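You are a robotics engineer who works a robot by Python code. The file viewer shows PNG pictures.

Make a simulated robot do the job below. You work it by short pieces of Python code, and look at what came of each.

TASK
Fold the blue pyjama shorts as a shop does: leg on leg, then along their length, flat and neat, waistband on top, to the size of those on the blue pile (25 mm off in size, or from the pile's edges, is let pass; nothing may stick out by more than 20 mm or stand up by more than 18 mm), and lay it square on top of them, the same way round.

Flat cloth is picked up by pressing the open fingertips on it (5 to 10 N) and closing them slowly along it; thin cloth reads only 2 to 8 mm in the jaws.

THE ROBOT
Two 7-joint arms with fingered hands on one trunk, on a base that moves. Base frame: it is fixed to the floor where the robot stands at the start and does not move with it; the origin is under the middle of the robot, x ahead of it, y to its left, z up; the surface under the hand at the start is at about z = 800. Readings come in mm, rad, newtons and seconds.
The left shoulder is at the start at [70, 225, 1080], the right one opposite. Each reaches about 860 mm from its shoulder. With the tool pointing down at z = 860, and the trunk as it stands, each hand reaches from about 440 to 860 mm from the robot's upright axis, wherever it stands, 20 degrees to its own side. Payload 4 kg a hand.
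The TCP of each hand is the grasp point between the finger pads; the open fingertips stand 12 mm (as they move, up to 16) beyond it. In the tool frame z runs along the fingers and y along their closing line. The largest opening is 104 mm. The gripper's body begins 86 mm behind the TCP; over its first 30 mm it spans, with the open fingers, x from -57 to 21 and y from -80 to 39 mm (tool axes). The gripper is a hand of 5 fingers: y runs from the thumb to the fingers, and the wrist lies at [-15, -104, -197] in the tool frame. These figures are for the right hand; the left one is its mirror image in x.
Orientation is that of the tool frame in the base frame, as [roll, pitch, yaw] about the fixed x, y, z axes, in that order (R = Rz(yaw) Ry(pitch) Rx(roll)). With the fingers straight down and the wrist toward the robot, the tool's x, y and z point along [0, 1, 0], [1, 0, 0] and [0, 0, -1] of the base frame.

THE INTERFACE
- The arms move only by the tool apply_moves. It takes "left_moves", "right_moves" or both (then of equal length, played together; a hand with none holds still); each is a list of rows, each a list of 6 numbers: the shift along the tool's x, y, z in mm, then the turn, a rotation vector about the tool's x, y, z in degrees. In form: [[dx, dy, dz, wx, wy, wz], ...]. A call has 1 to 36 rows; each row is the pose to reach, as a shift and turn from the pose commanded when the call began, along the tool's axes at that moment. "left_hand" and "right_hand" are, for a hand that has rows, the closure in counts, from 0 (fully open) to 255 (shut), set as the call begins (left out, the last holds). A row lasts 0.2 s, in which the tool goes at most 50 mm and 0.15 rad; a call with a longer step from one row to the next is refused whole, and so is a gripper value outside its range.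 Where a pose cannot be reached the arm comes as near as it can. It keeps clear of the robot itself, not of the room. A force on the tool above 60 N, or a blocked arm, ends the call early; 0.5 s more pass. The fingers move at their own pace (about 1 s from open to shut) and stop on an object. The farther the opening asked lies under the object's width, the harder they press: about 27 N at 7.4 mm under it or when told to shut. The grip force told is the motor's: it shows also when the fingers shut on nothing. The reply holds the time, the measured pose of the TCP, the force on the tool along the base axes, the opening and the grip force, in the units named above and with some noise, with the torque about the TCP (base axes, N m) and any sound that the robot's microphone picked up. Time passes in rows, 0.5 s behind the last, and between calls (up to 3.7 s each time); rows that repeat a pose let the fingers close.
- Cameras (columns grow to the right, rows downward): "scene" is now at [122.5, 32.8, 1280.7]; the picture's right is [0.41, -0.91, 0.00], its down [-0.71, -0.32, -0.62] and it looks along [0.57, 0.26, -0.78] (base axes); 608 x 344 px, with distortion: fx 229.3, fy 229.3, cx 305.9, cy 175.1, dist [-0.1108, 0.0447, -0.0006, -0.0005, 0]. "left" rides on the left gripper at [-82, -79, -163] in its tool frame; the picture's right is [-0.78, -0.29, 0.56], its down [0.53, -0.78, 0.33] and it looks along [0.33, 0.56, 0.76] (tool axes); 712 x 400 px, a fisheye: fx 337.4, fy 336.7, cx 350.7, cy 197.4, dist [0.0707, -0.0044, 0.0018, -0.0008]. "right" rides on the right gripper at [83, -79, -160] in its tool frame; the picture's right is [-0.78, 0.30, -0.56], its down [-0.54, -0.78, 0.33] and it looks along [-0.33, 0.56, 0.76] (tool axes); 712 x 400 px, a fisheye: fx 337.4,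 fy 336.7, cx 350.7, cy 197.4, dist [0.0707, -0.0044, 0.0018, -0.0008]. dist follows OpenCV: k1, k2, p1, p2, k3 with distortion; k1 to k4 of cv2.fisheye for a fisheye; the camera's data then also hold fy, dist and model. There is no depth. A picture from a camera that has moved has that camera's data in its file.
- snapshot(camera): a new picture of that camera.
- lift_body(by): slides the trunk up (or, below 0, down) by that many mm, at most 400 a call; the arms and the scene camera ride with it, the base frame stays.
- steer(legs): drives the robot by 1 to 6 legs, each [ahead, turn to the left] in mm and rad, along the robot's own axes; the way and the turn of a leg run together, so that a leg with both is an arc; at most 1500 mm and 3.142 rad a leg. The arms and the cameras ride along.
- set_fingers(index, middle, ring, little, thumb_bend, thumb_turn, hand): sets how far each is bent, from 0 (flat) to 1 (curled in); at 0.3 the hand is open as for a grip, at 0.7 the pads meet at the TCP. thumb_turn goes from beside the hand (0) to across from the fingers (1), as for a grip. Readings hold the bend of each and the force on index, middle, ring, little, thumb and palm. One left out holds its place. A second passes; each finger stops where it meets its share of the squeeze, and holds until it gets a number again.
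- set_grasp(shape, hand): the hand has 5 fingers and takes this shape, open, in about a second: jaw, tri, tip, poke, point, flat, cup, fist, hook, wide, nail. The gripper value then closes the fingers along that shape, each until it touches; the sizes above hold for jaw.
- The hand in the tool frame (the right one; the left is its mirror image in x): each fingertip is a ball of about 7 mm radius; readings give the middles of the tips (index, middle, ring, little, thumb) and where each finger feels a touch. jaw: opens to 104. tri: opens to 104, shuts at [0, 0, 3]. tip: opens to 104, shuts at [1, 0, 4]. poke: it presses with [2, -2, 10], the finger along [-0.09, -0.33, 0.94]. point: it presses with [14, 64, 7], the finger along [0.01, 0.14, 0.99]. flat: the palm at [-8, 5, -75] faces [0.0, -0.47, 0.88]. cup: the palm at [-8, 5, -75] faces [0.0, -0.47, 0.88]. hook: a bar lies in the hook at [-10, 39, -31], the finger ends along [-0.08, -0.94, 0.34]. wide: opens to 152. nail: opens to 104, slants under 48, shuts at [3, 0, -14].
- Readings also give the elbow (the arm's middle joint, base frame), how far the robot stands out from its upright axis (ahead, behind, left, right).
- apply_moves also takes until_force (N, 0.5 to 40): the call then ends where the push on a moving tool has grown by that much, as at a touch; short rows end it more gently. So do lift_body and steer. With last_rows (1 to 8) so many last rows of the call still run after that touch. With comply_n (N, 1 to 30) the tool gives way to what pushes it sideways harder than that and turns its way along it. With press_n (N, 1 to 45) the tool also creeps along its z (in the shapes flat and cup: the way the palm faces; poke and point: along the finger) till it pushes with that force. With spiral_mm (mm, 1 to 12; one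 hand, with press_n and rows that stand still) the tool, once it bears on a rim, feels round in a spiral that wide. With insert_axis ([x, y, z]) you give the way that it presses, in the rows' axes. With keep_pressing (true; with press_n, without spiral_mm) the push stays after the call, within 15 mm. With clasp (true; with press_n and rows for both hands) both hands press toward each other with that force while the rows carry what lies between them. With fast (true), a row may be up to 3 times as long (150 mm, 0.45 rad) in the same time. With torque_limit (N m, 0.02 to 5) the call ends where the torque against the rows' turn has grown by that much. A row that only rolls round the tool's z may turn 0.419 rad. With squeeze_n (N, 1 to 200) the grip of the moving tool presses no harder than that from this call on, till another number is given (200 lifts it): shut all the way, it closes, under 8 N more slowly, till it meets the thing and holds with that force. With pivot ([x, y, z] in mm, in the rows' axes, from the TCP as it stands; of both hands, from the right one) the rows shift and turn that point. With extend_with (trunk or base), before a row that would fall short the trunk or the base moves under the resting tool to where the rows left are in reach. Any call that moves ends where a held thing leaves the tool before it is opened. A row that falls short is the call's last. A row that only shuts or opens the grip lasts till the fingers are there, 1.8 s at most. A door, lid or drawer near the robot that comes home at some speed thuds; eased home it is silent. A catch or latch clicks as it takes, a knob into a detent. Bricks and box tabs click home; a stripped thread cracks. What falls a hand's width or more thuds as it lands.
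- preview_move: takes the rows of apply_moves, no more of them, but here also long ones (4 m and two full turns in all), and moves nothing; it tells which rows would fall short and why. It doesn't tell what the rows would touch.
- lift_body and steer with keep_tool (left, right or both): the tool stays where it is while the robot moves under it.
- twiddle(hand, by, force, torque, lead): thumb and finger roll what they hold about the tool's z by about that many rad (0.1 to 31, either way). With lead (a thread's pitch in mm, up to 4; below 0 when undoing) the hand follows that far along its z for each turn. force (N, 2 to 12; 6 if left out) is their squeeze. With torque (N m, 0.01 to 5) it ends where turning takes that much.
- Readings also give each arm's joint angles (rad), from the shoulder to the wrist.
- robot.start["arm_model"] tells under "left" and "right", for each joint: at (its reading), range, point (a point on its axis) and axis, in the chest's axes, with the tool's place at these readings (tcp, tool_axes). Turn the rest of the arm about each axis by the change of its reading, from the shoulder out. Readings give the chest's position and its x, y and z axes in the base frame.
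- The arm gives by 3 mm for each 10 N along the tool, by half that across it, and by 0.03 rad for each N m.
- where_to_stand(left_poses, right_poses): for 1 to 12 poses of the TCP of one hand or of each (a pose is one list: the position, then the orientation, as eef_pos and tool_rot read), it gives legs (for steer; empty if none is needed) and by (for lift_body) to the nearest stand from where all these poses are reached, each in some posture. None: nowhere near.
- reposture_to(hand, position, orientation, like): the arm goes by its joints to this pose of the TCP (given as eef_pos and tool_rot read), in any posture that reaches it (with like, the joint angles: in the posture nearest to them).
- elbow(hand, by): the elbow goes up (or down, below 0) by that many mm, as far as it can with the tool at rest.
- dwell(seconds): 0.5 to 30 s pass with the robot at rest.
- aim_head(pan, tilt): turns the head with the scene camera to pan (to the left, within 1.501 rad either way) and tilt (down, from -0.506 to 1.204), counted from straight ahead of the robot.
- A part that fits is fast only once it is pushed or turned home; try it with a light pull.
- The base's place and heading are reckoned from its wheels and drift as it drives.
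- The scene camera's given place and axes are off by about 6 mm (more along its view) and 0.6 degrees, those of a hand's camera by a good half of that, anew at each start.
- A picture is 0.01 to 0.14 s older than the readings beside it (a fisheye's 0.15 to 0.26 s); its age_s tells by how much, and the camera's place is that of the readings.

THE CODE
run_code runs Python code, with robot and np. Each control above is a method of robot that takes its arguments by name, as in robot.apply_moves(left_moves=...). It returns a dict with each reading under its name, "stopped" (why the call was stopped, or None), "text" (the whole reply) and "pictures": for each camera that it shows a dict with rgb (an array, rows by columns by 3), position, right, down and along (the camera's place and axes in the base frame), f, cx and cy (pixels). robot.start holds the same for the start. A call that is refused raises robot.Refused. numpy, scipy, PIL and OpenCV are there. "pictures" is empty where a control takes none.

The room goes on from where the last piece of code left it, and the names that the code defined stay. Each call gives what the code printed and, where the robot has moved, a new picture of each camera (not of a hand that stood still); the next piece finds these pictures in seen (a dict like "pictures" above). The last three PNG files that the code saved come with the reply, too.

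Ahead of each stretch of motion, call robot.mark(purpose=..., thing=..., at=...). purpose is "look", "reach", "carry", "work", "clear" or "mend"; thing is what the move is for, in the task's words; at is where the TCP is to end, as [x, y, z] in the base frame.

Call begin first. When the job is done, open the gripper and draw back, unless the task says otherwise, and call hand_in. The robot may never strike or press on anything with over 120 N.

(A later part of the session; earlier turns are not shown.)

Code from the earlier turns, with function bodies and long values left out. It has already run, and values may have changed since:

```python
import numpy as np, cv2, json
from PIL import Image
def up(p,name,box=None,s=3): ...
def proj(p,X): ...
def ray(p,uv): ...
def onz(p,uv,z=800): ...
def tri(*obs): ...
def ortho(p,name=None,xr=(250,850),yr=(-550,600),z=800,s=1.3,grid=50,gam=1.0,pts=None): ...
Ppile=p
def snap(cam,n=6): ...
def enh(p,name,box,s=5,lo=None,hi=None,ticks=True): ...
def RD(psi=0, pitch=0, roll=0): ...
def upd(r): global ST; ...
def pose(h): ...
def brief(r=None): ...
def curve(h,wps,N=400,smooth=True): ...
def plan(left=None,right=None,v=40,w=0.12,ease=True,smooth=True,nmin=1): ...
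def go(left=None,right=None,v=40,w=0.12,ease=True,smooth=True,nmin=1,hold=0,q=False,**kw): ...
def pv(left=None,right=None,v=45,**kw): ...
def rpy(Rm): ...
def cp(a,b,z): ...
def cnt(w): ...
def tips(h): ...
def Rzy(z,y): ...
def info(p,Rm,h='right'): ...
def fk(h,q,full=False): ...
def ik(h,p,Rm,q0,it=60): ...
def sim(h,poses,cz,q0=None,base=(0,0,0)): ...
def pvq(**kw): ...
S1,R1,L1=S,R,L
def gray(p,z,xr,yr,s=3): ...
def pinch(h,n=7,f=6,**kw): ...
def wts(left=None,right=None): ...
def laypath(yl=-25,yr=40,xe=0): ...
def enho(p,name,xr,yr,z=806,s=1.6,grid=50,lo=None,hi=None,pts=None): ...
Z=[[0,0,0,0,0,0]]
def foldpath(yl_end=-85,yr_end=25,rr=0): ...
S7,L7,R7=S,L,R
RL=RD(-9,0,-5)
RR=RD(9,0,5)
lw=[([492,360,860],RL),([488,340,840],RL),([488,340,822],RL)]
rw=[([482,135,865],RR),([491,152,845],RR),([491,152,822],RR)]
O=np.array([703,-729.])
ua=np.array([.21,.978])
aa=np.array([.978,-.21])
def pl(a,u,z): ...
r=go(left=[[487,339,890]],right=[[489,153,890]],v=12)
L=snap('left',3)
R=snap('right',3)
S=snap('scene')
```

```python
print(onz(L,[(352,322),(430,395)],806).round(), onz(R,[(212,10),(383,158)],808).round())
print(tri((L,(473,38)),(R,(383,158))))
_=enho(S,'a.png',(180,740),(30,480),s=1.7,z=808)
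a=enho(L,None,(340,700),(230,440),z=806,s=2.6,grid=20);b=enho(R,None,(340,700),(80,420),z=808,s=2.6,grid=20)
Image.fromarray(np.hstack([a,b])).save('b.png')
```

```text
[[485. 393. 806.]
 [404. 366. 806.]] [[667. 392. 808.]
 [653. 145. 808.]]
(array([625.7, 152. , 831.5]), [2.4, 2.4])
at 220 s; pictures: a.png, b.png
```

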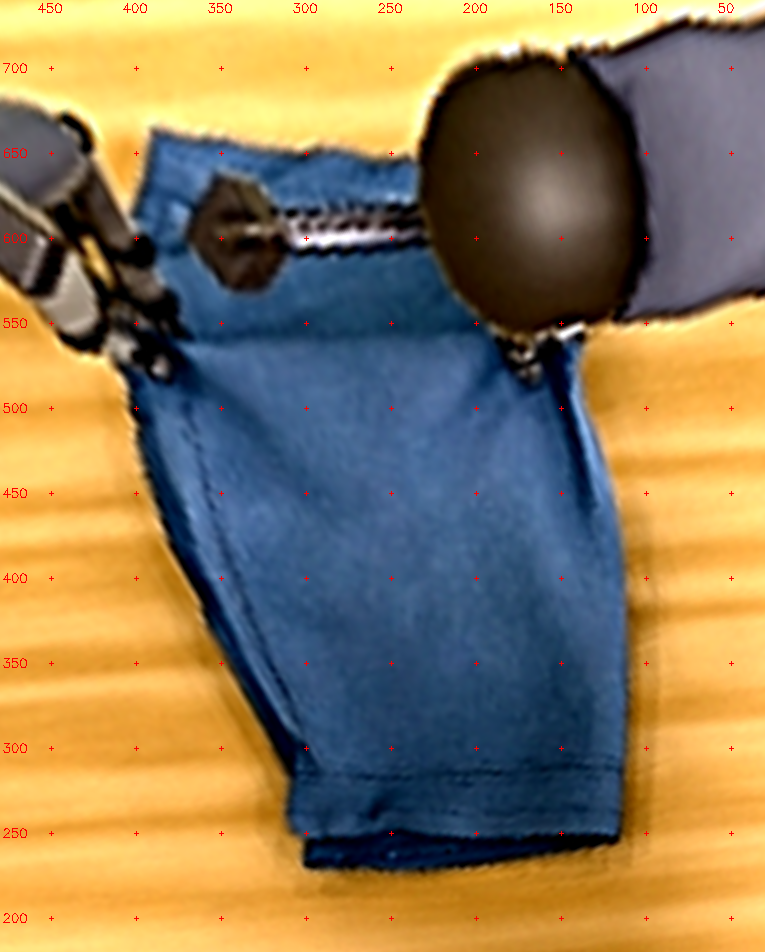

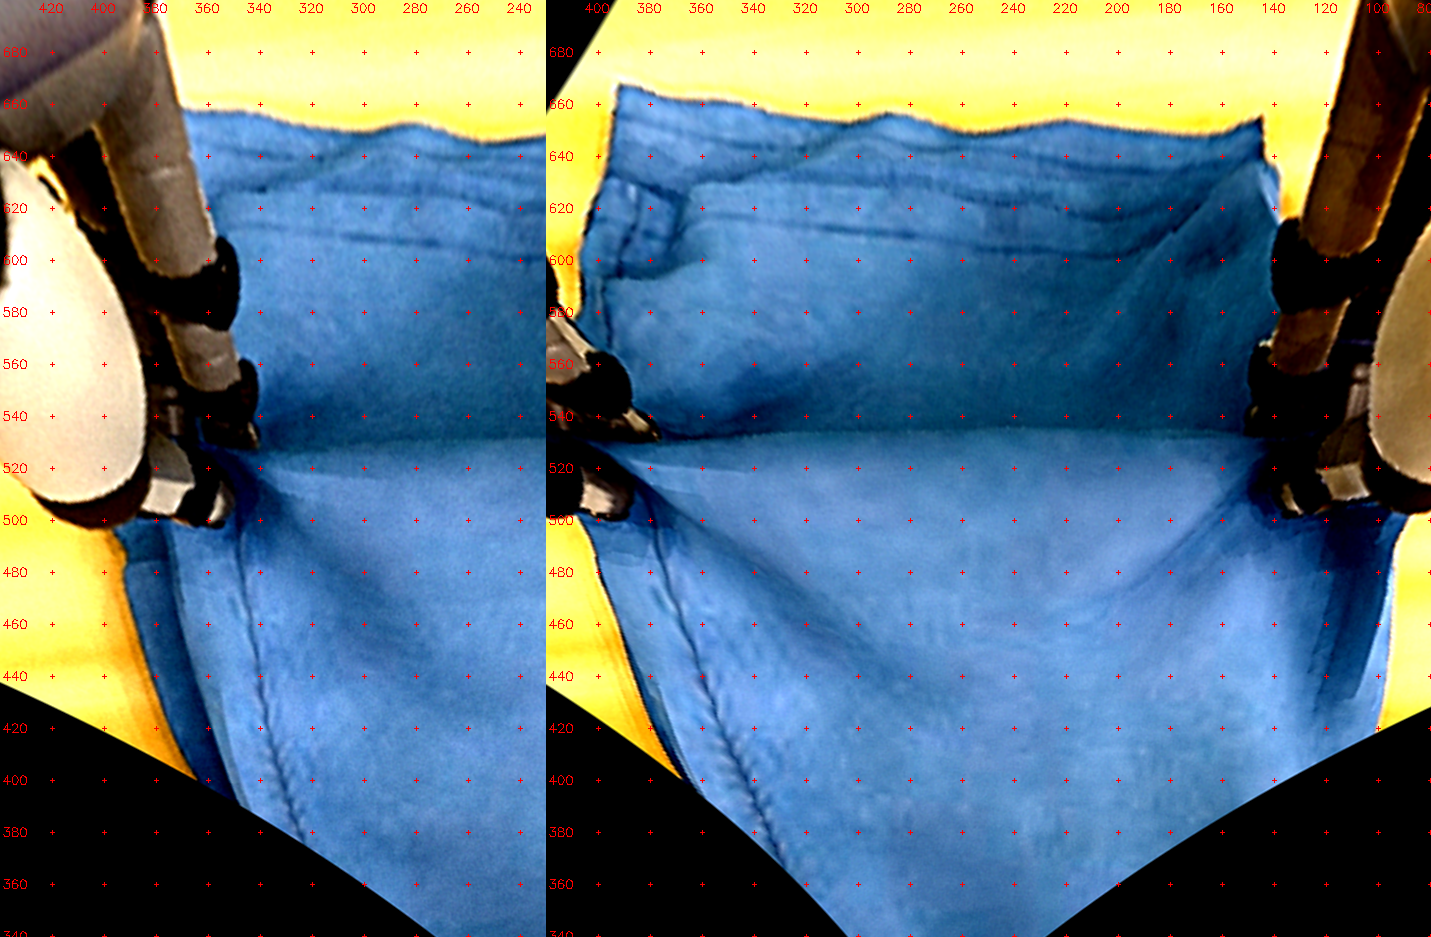

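```python
robot.mark(purpose='mend',thing='lower leg of the blue pyjama shorts, missed by the left pinch',at=[488,340,817])
r=go(left=[[486,341,823]],right=[[489,153,822]],v=11)
S=snap('scene');L=snap('left',3);R=snap('right',3)
_=enho(S,'a.png',(180,740),(30,480),s=1.7,z=810)
enh(L,'b.png',(230,0,712,400),2.4,lo=5,hi=130)
```

```text
t 221.6 stopped None
left [485.1, 340.4, 823.5] [3.138, 0.094, 1.41] F [-1.2, -0.1, 1.8] w 0.0 g 27.0 ff [0.1, 0.1, 0.0, 0.0, 0.1, 0.1] elb [86.0, 459.0, 987.0]
right [488.3, 154.3, 824.2] [3.135, -0.087, 1.723] F [-0.9, 1.9, 3.9] w 0.0 g 26.6 ff [0.0, 0.0, 0.0, 0.0, 0.1, 0.0] elb [412.0, -200.0, 1062.0]
["left joints allow a turn about the tool's z of: [2.967, -2.094]", "right joints allow a turn about the tool's z of: [5.411, -1.222]"]
at 222 s; pictures: scene, right, left, a.png, b.png
```

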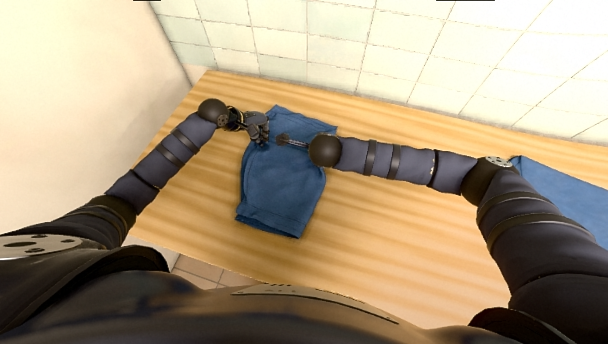

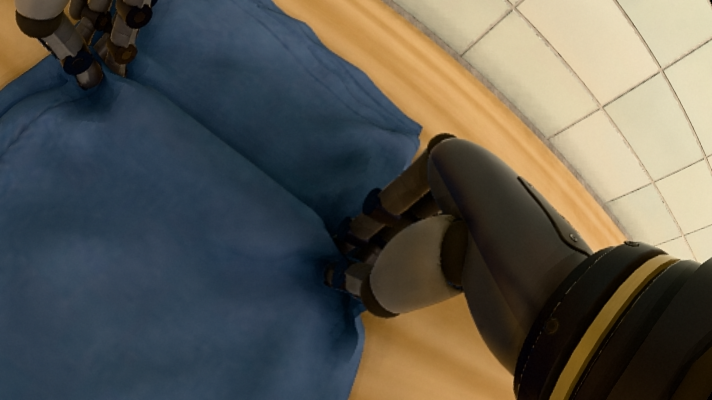

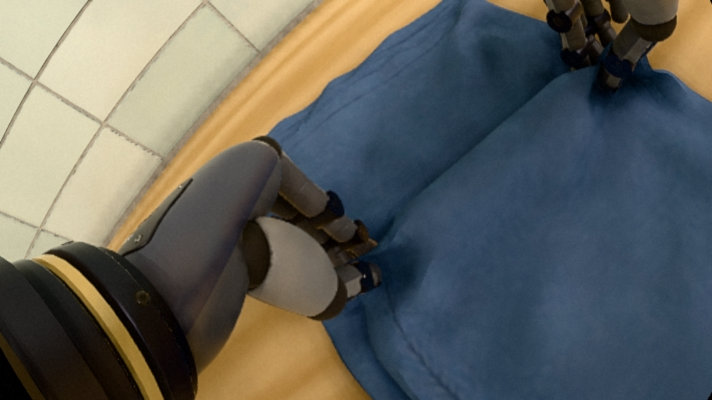

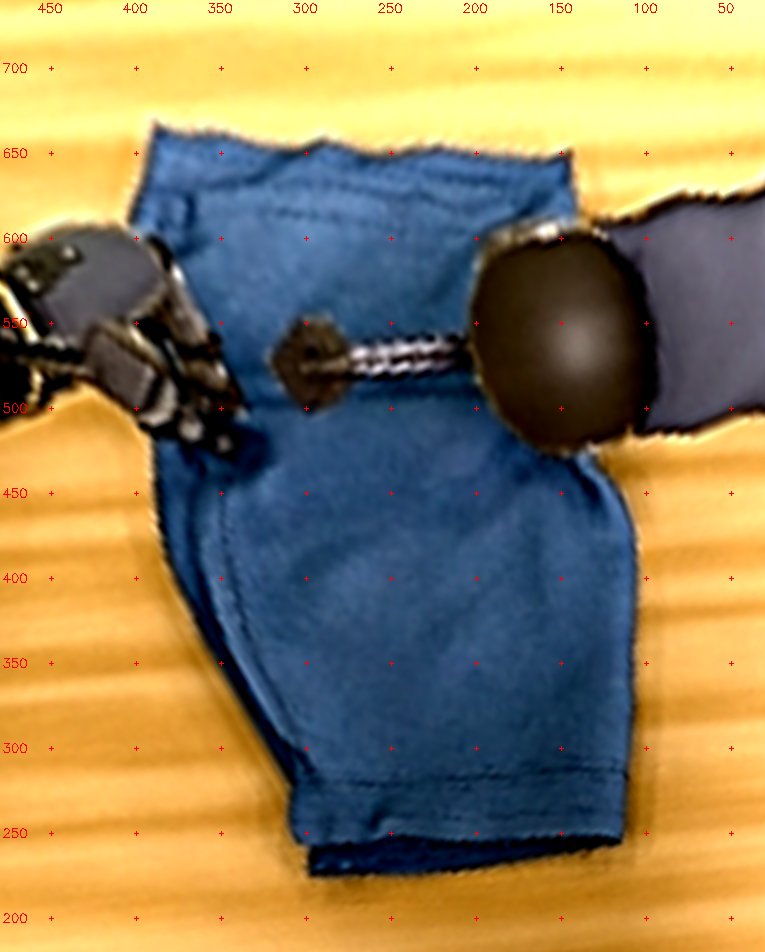

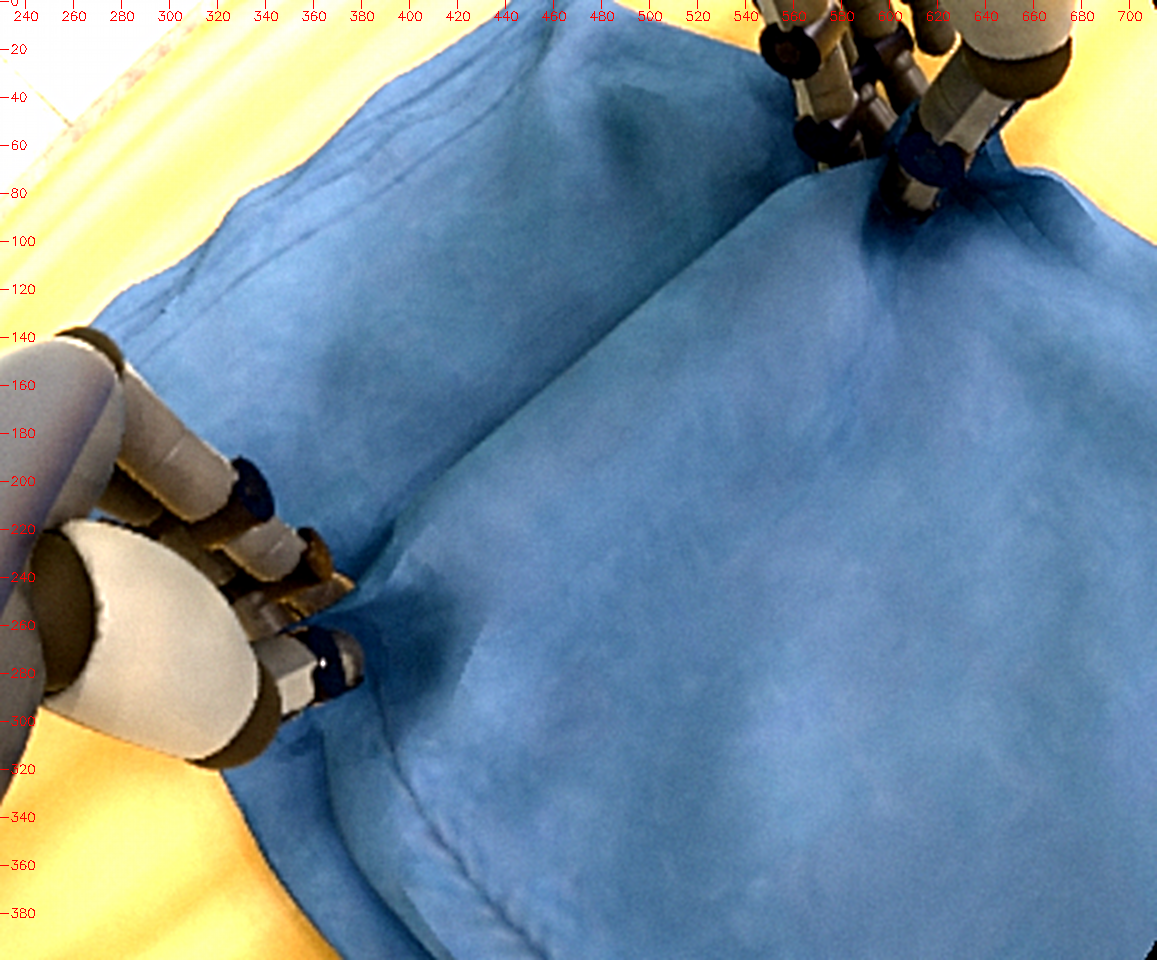

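```python
S8=snap('scene',4); L8=snap('left',3); R8=snap('right',3)
_=enho(S8,'s8o.png',(150,750),(0,500),z=806,s=2,grid=50)
up(L8,'l8.png',(0,0,712,400),2)
up(R8,'r8.png',(0,0,712,400),2)
print(pose('left'),pose('right'))
```

```text
(array([485.1, 340.4, 823.5]), array([[ 0.15939749,  0.98714772, -0.01148125],
       [ 0.9827423 , -0.15977042, -0.09322543],
       [-0.09386163,  0.00357679, -0.99557883]])) (array([488.3, 154.3, 824.2]), array([[-0.15104326,  0.98850474, -0.00665734],
       [ 0.98470097,  0.15104719,  0.08688347],
       [ 0.08689029,  0.00656767, -0.99619624]]))
at 222 s; pictures: s8o.png, l8.png, r8.png
```

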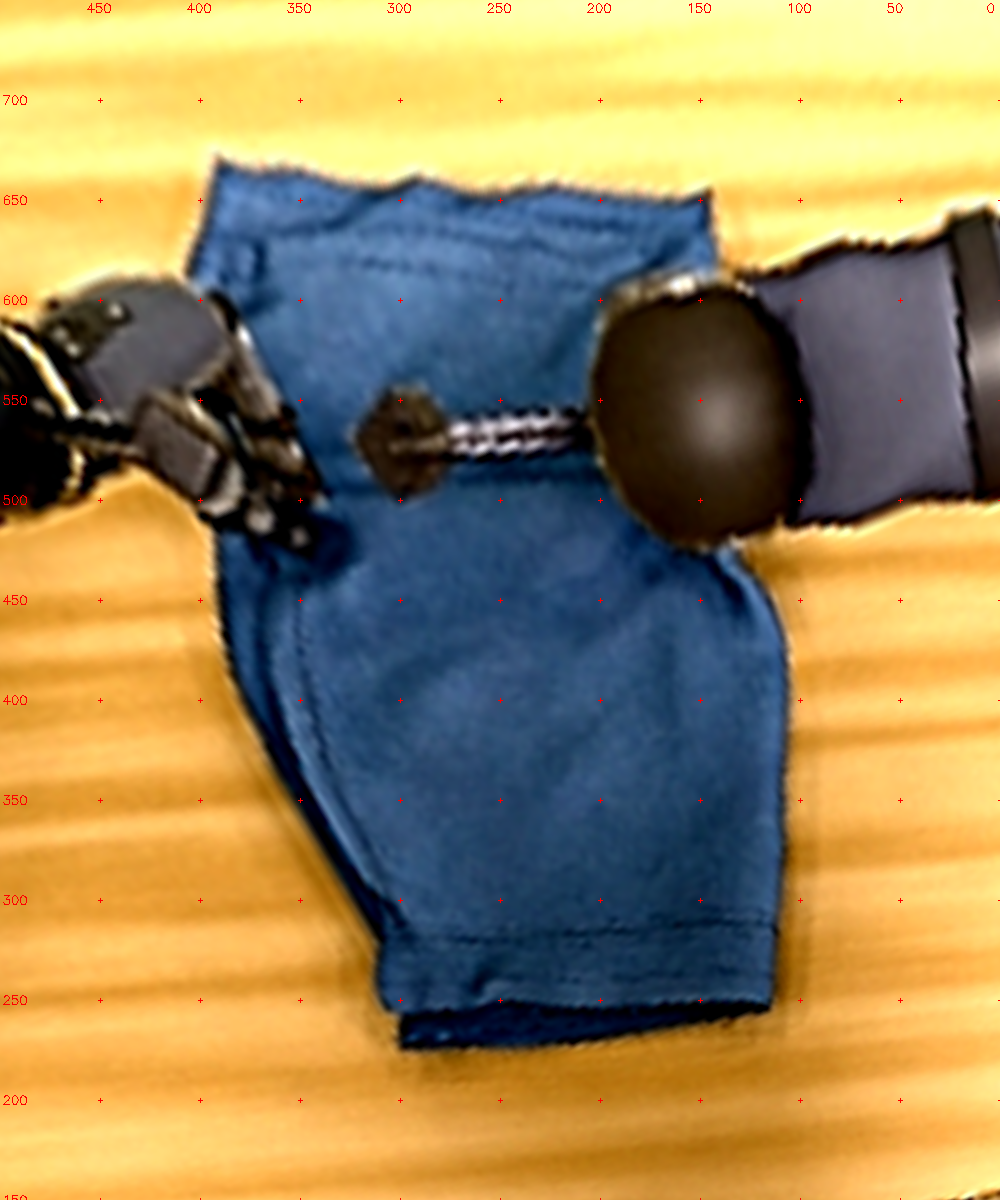

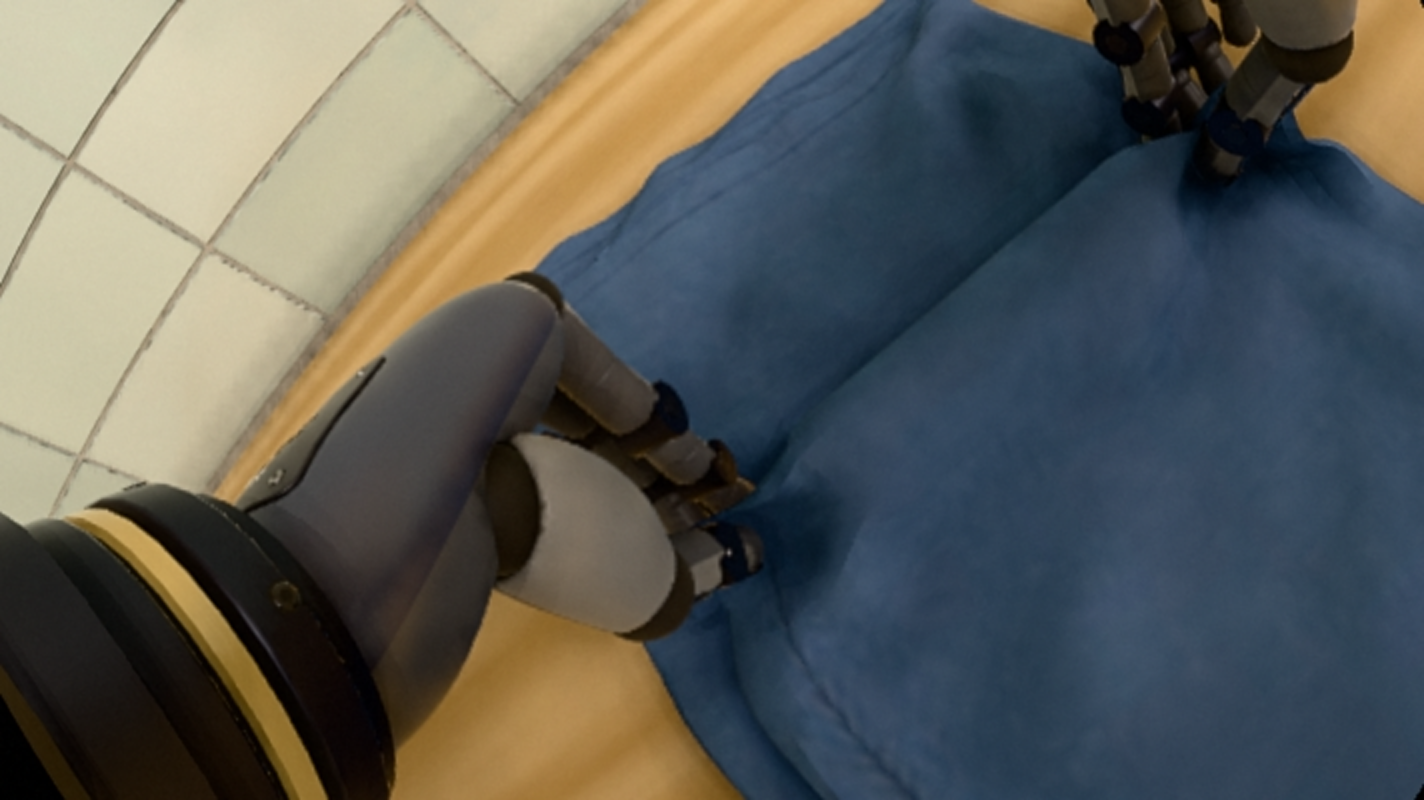

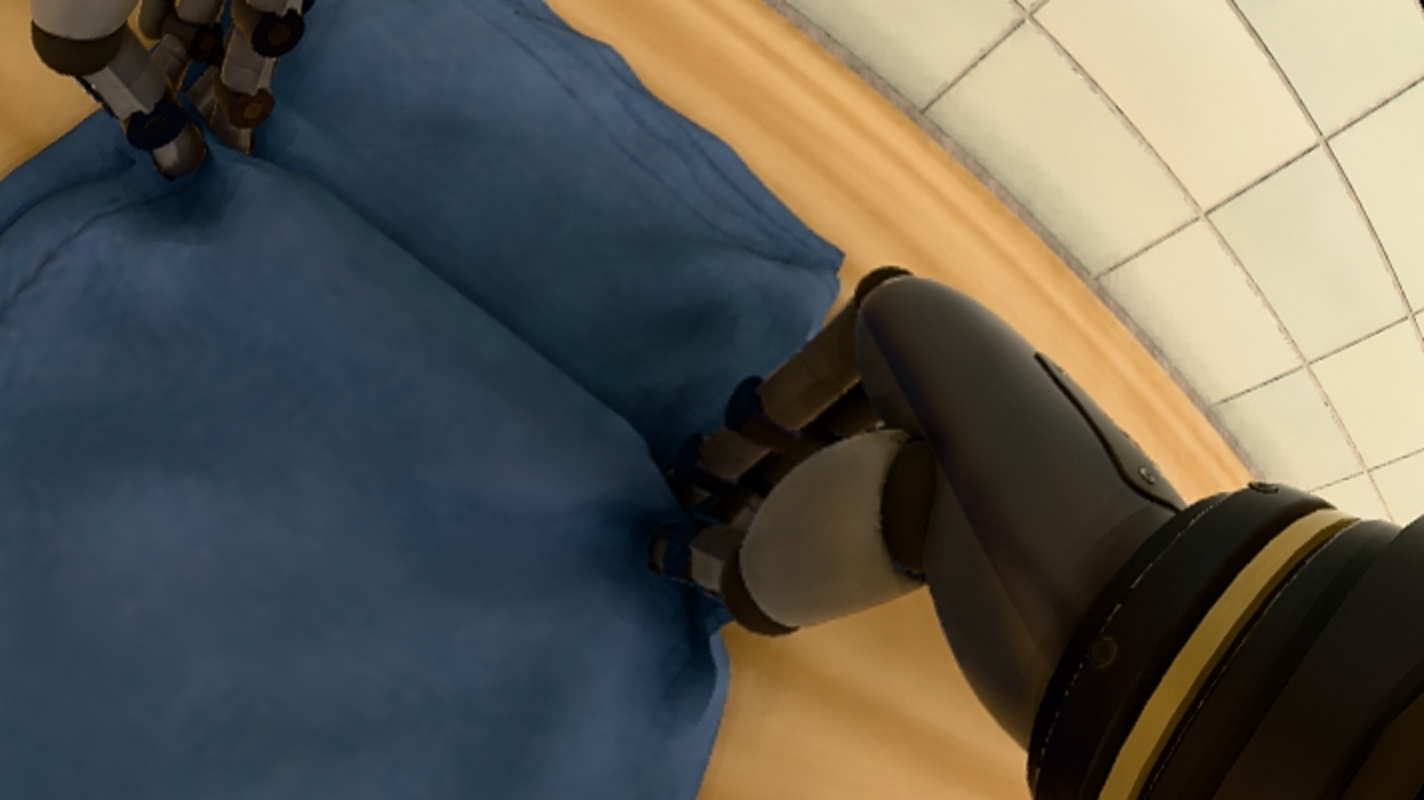

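```python
up(S8,'s8.png',(0,0,608,344),2.4)
_=enho(Ppile,'pile.png',(380,820),(-800,-330),z=830,s=2,grid=50)
_=enho(L8,'l8o.png',(300,750),(50,450),z=808,s=2.2,grid=50)
print(robot.start.keys())
brief()
print(tips('left'),tips('right'))
```

```text
dict_keys(['stopped', 'text', 'time', 'left_eef_pos', 'left_tool_rot', 'left_contact_force', 'left_ft_torque', 'left_gripper_width', 'left_gripper_force', 'left_shape', 'left_bend', 'left_finger forces', 'left_fingertips', 'left_joint angles', 'left_elbow', 'right_eef_pos', 'right_tool_rot', 'right_contact_force', 'right_ft_torque', 'right_gripper_width', 'right_gripper_force', 'right_shape', 'right_bend', 'right_finger forces', 'right_fingertips', 'right_joint angles', 'right_elbow', 'trunk travel left (down, up)', 'robot x, y, heading', 'stands out', 'chest position', 'chest axes', 'head pan, tilt', 'pictures', 'arm_model'])
t 221.6 stopped None
left [485.1, 340.4, 823.5] [3.138, 0.094, 1.41] F [-1.2, -0.1, 1.8] w 0.0 g 27.0 ff [0.1, 0.1, 0.0, 0.0, 0.1, 0.1] elb [86.0, 459.0, 987.0]
right [488.3, 154.3, 824.2] [3.135, -0.087, 1.723] F [-0.9, 1.9, 3.9] w 0.0 g 26.6 ff [0.0, 0.0, 0.0, 0.0, 0.1, 0.0] elb [412.0, -200.0, 1062.0]
["left joints allow a turn about the tool's z of: [2.967, -2.094]", "right joints allow a turn about the tool's z of: [5.411, -1.222]"]
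[[485.6 333.8 820.8]
 [486.2 351.1 818.9]
 [483.7 366.8 822.7]
 [494.3 382.7 832.5]
 [472.1 340.4 820.7]] [[489.1 160.8 821. ]
 [492.  142.3 819.3]
 [490.1 127.  822.1]
 [496.  110.8 833.6]
 [473.8 153.6 821.9]]
at 222 s; pictures: s8.png, pile.png, l8o.png
```

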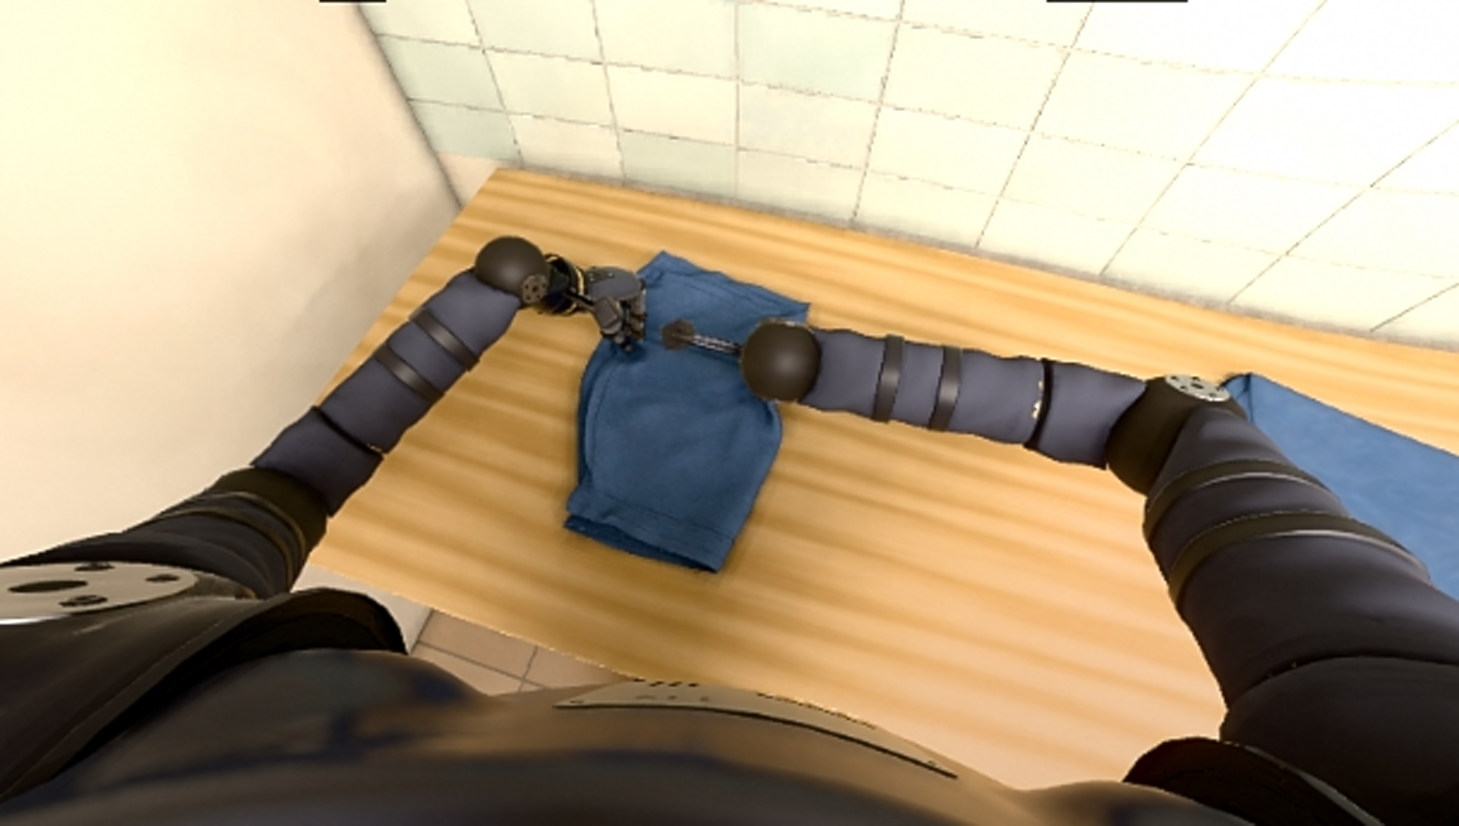

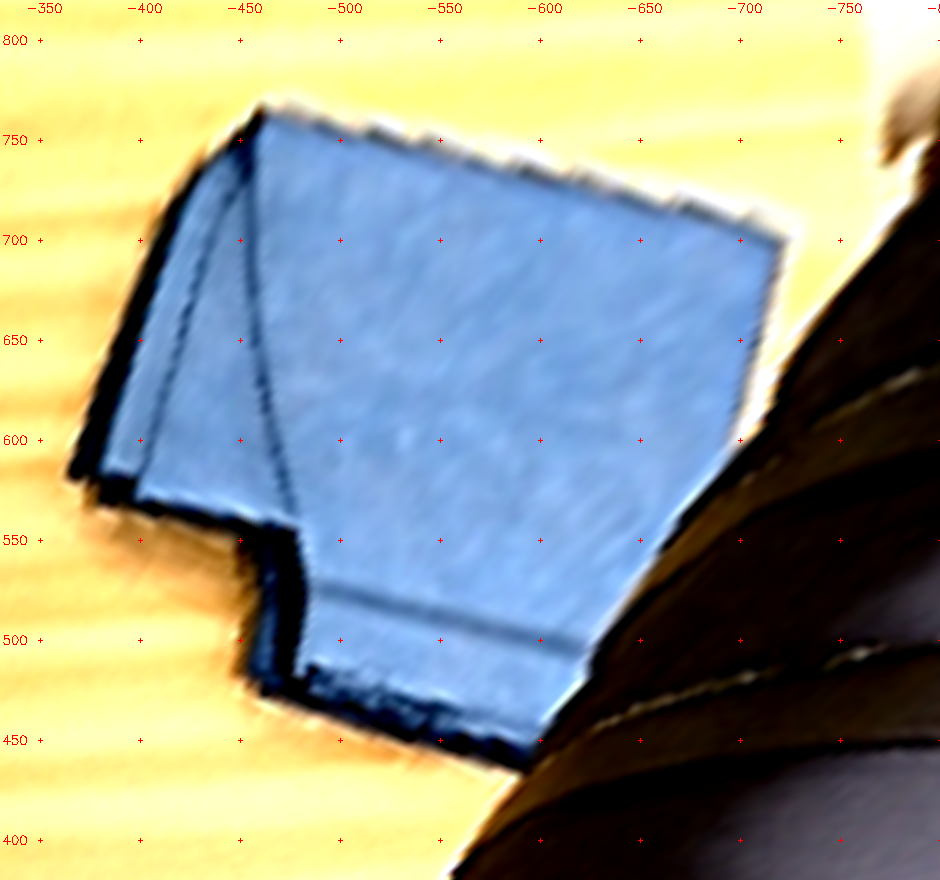

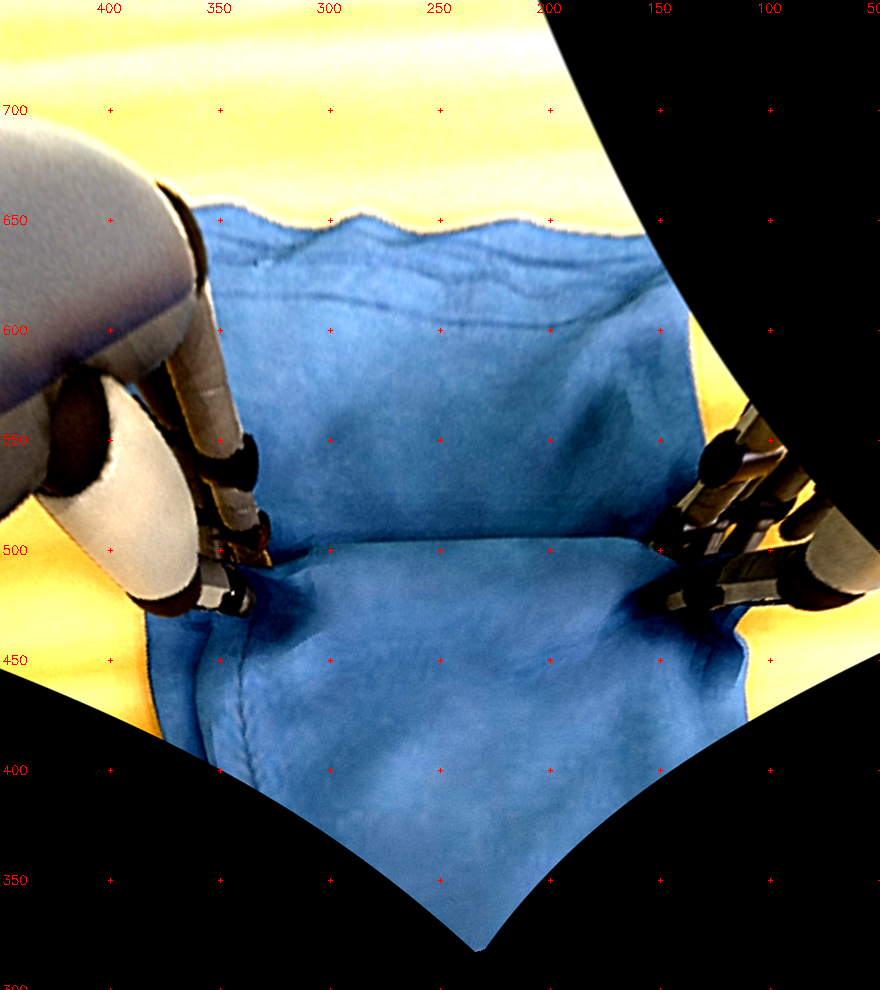

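```python
robot.mark(purpose="mend",thing="blue pyjama shorts",at=[486,372,820])
r=go(left=[([485,341,826],RL),([485,347,832],RL),([486,372,829],RL)],v=7,left_hand=cnt(64),ease=False)
print(tips('left'))
S9=snap('scene',4); L9=snap('left',3); R9=snap('right',3)
_=enho(S9,'s9o.png',(150,750),(0,500),z=806,s=2,grid=50)
enh(L9,'l9.png',(220,130,520,400),4)
enh(R9,'r9.png',(0,0,300,200),4)
```

```text
t 223.3 stopped None
left [486.3, 373.2, 829.5] [-3.14, 0.087, 1.419] F [-0.6, -0.3, -0.2] w 63.2 g 0.0 ff [0.1, 0.0, 0.0, 0.1, 0.0, 0.0] elb [83.0, 470.0, 997.0]
right [488.5, 154.2, 824.1] [3.136, -0.087, 1.723] F [-0.9, 2.4, 3.9] w 0.0 g 26.8 ff [0.0, 0.0, 0.0, 0.0, 0.0, 0.0] elb [412.0, -201.0, 1062.0]
["left joints allow a turn about the tool's z of: [2.793, -2.443]"]
[[524.2 362.2 825.3]
 [525.6 377.1 824. ]
 [530.5 393.5 826.4]
 [534.1 410.  837.7]
 [446.7 378.5 826. ]]
at 223 s; pictures: scene, left, s9o.png, l9.png, r9.png
```

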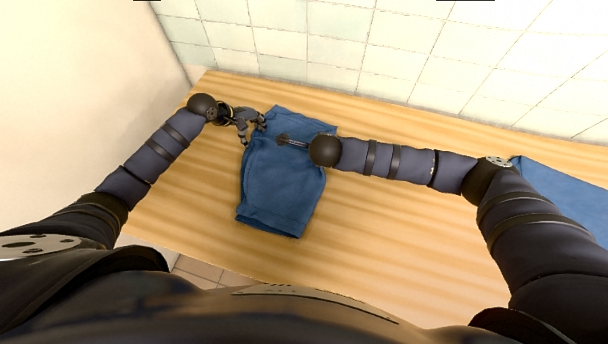

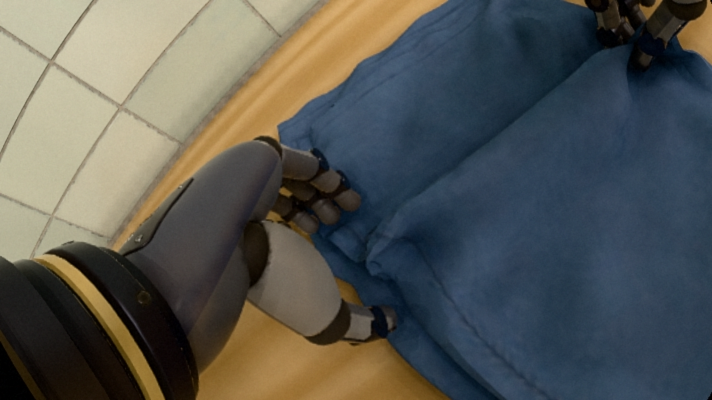

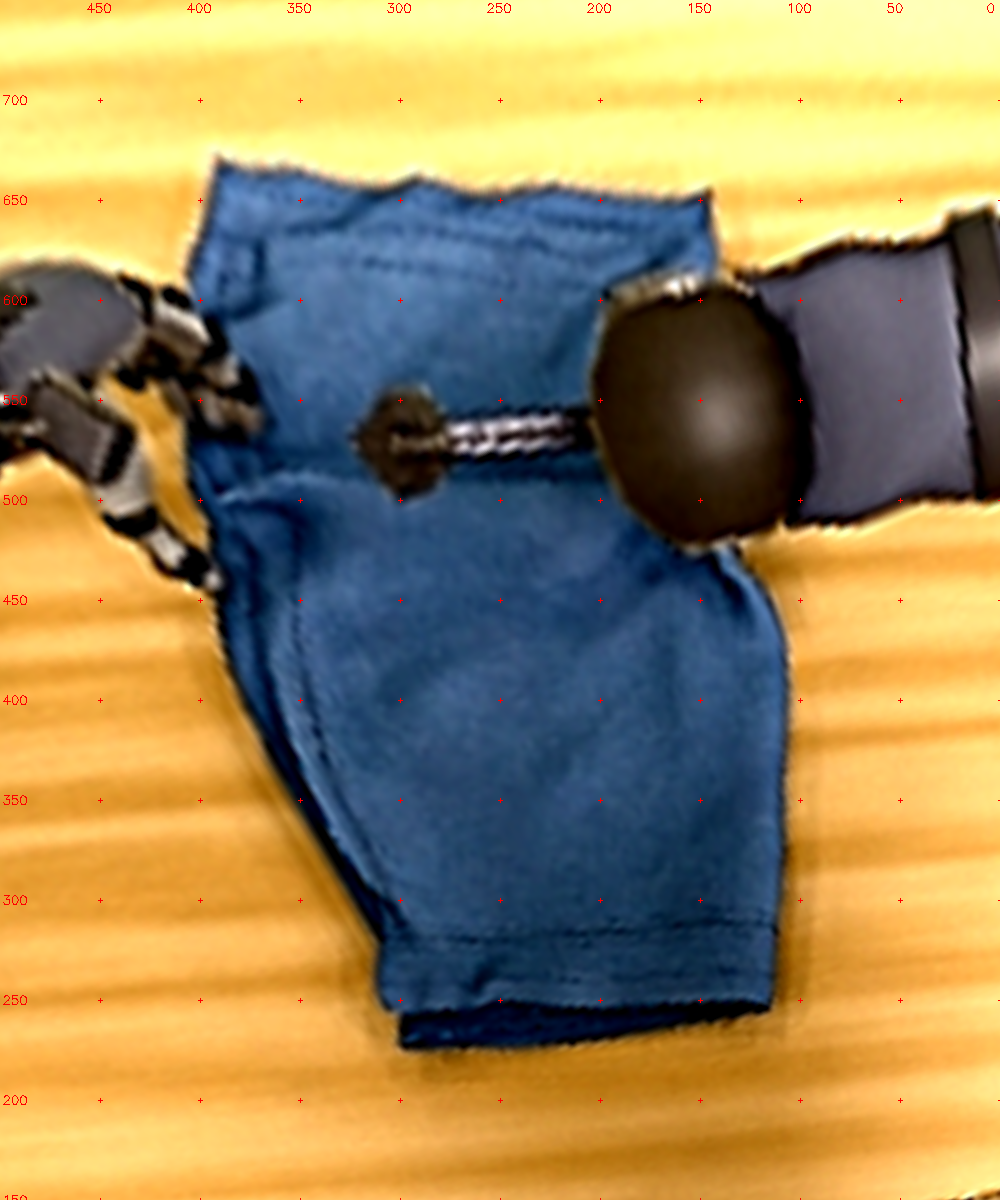

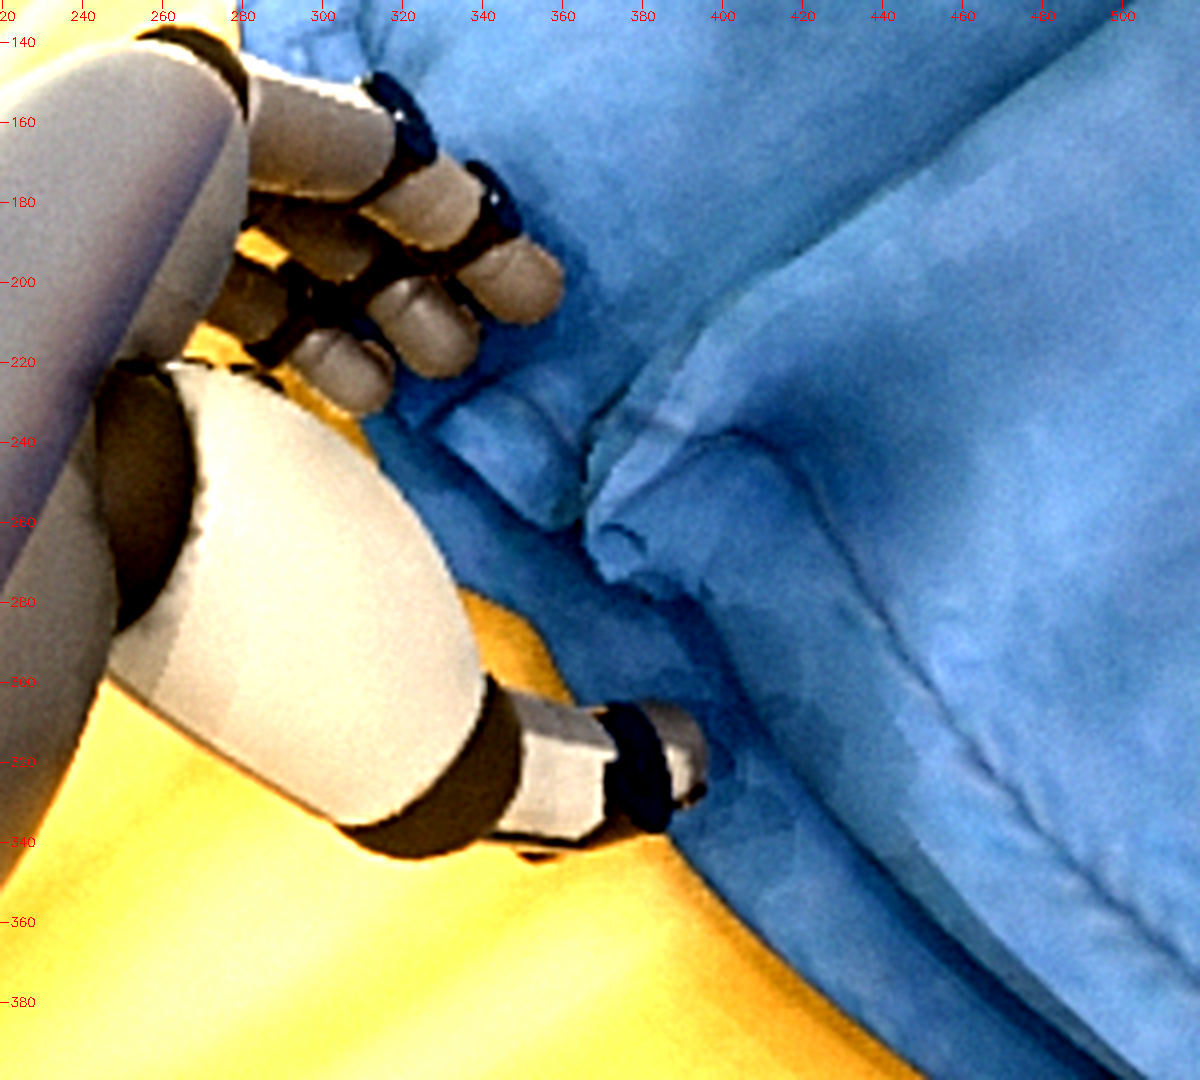

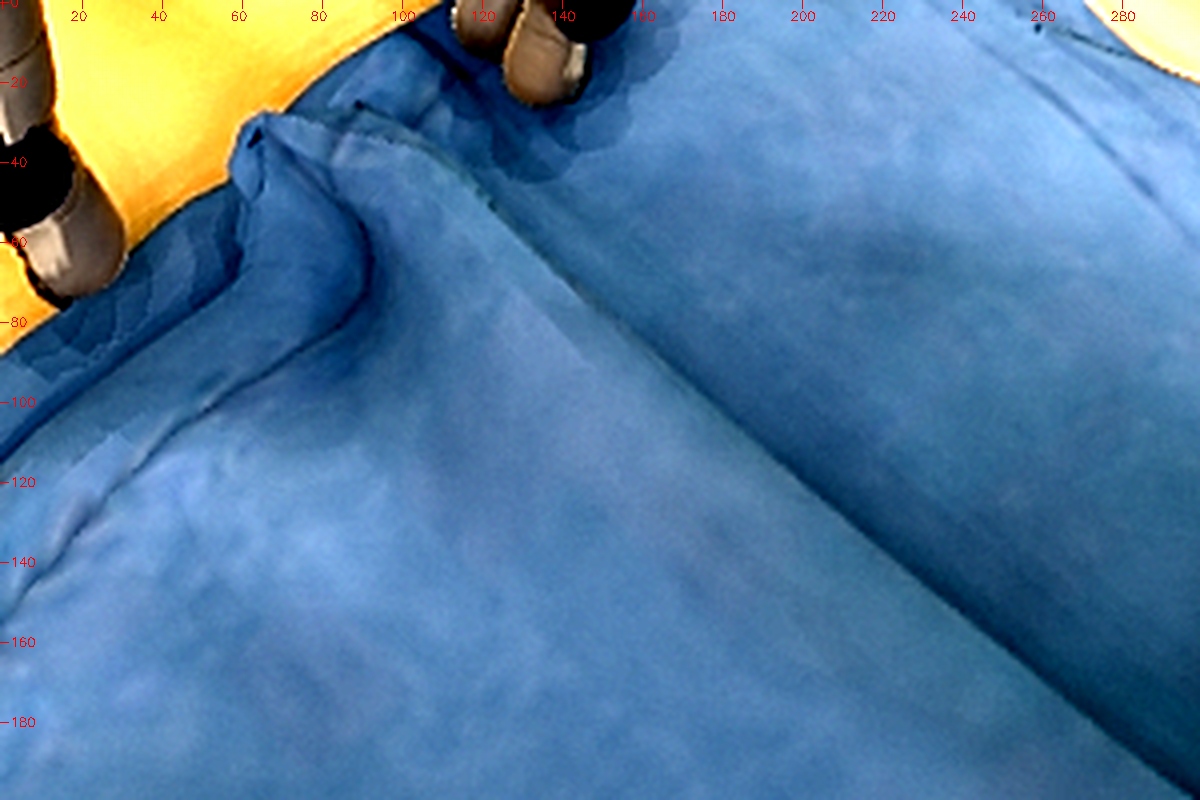

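```python
T=tips('left'); pts=[[t[0],t[1],807] for t in T]
_=enho(L9,'l9o.png',(400,600),(300,440),z=807,s=6,grid=20,pts=pts)
_=enho(R9,'r9o.png',(400,600),(300,440),z=807,s=6,grid=20,pts=pts)
# ridge tip
print(tri((L9,(220+605/4,130+575/4)),(R9,(245/4,120/4))))
print(tri((L9,(220+735/4,130+432/4)),(R9,(365/4,235/4))))
```

```text
(array([472.5, 364.7, 842. ]), [4.6, 4.6])
(array([478.5, 341.1, 834.7]), [1.9, 1.9])
at 223 s; pictures: l9o.png, r9o.png
```

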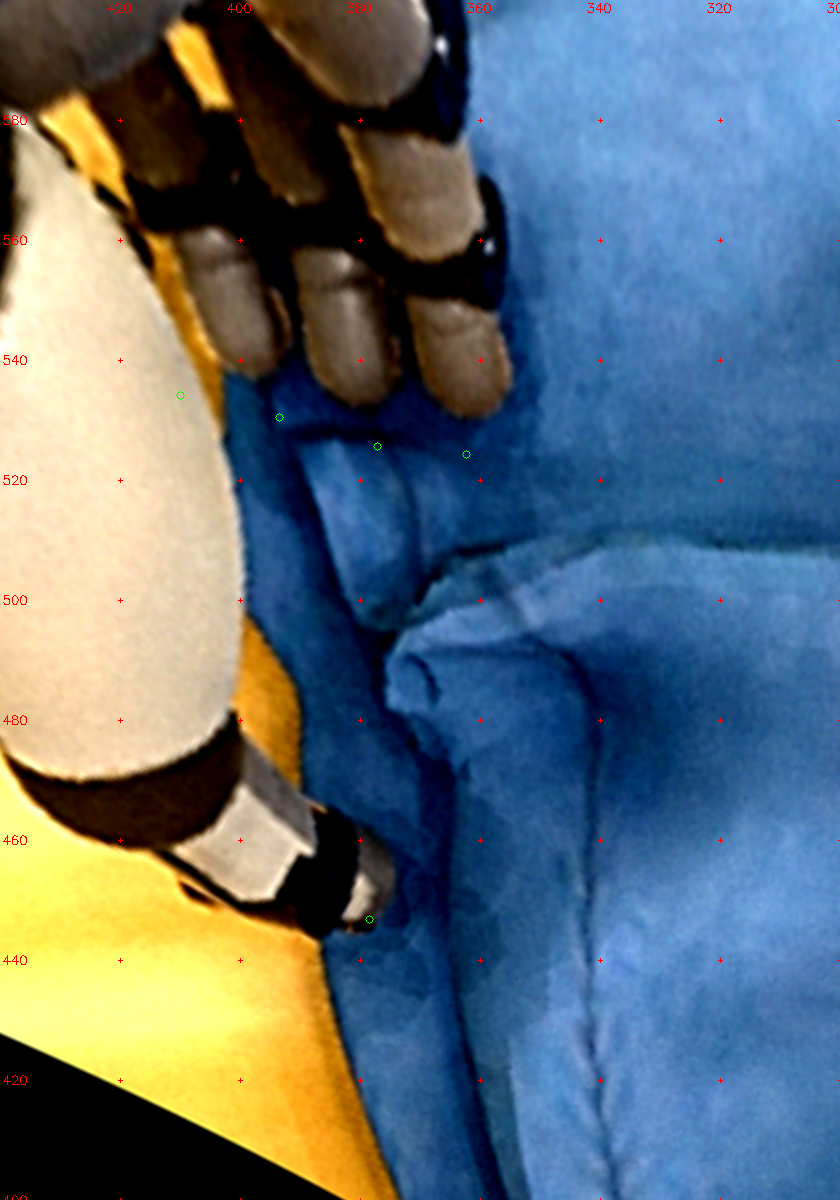

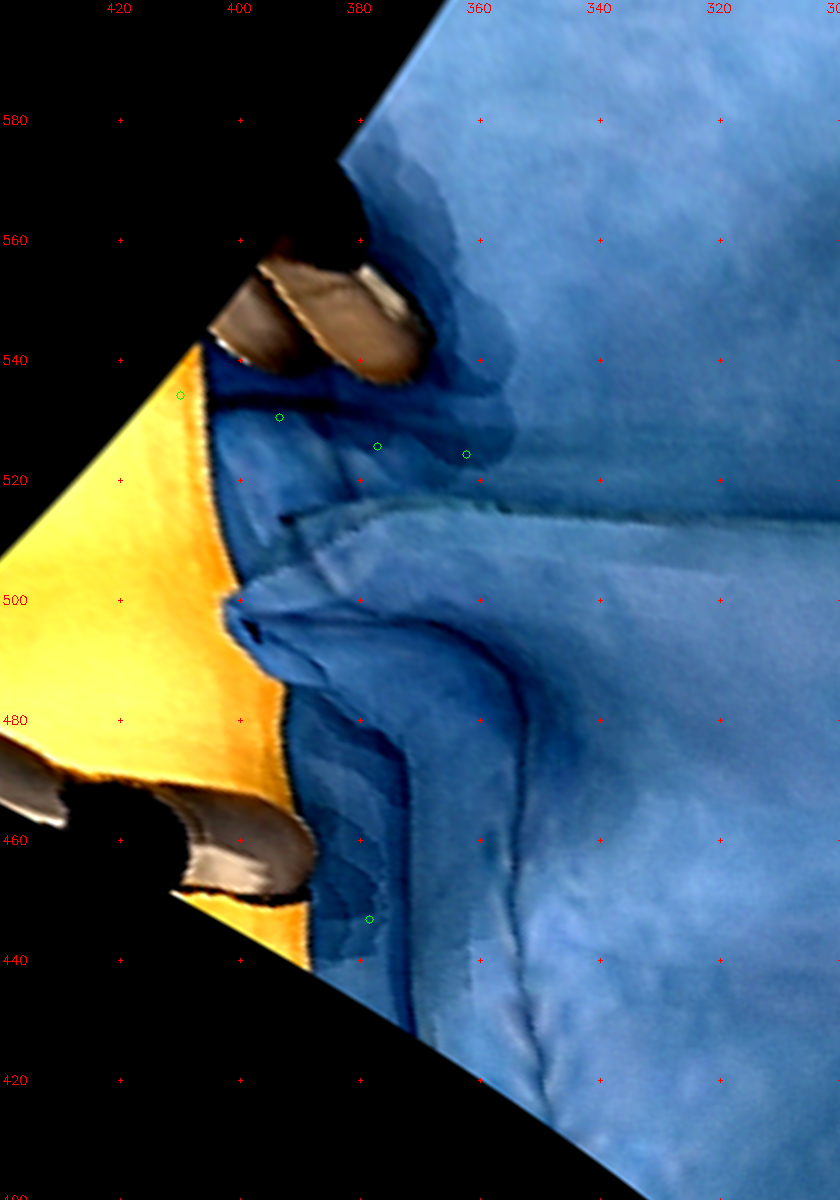

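```python
a=enho(S7,None,(180,720),(60,460),z=806,s=1.8,grid=50)
b=enho(S9,None,(180,720),(60,460),z=806,s=1.8,grid=50)
Image.fromarray(np.hstack([a,b])).save('cmp.png')
a=enho(L7,None,(300,720),(60,460),z=806,s=1.8,grid=50)
b=enho(L9,None,(300,720),(60,460),z=806,s=1.8,grid=50)
Image.fromarray(np.hstack([a,b])).save('cmp2.png')
```

```text
at 223 s; pictures: cmp.png, cmp2.png
```

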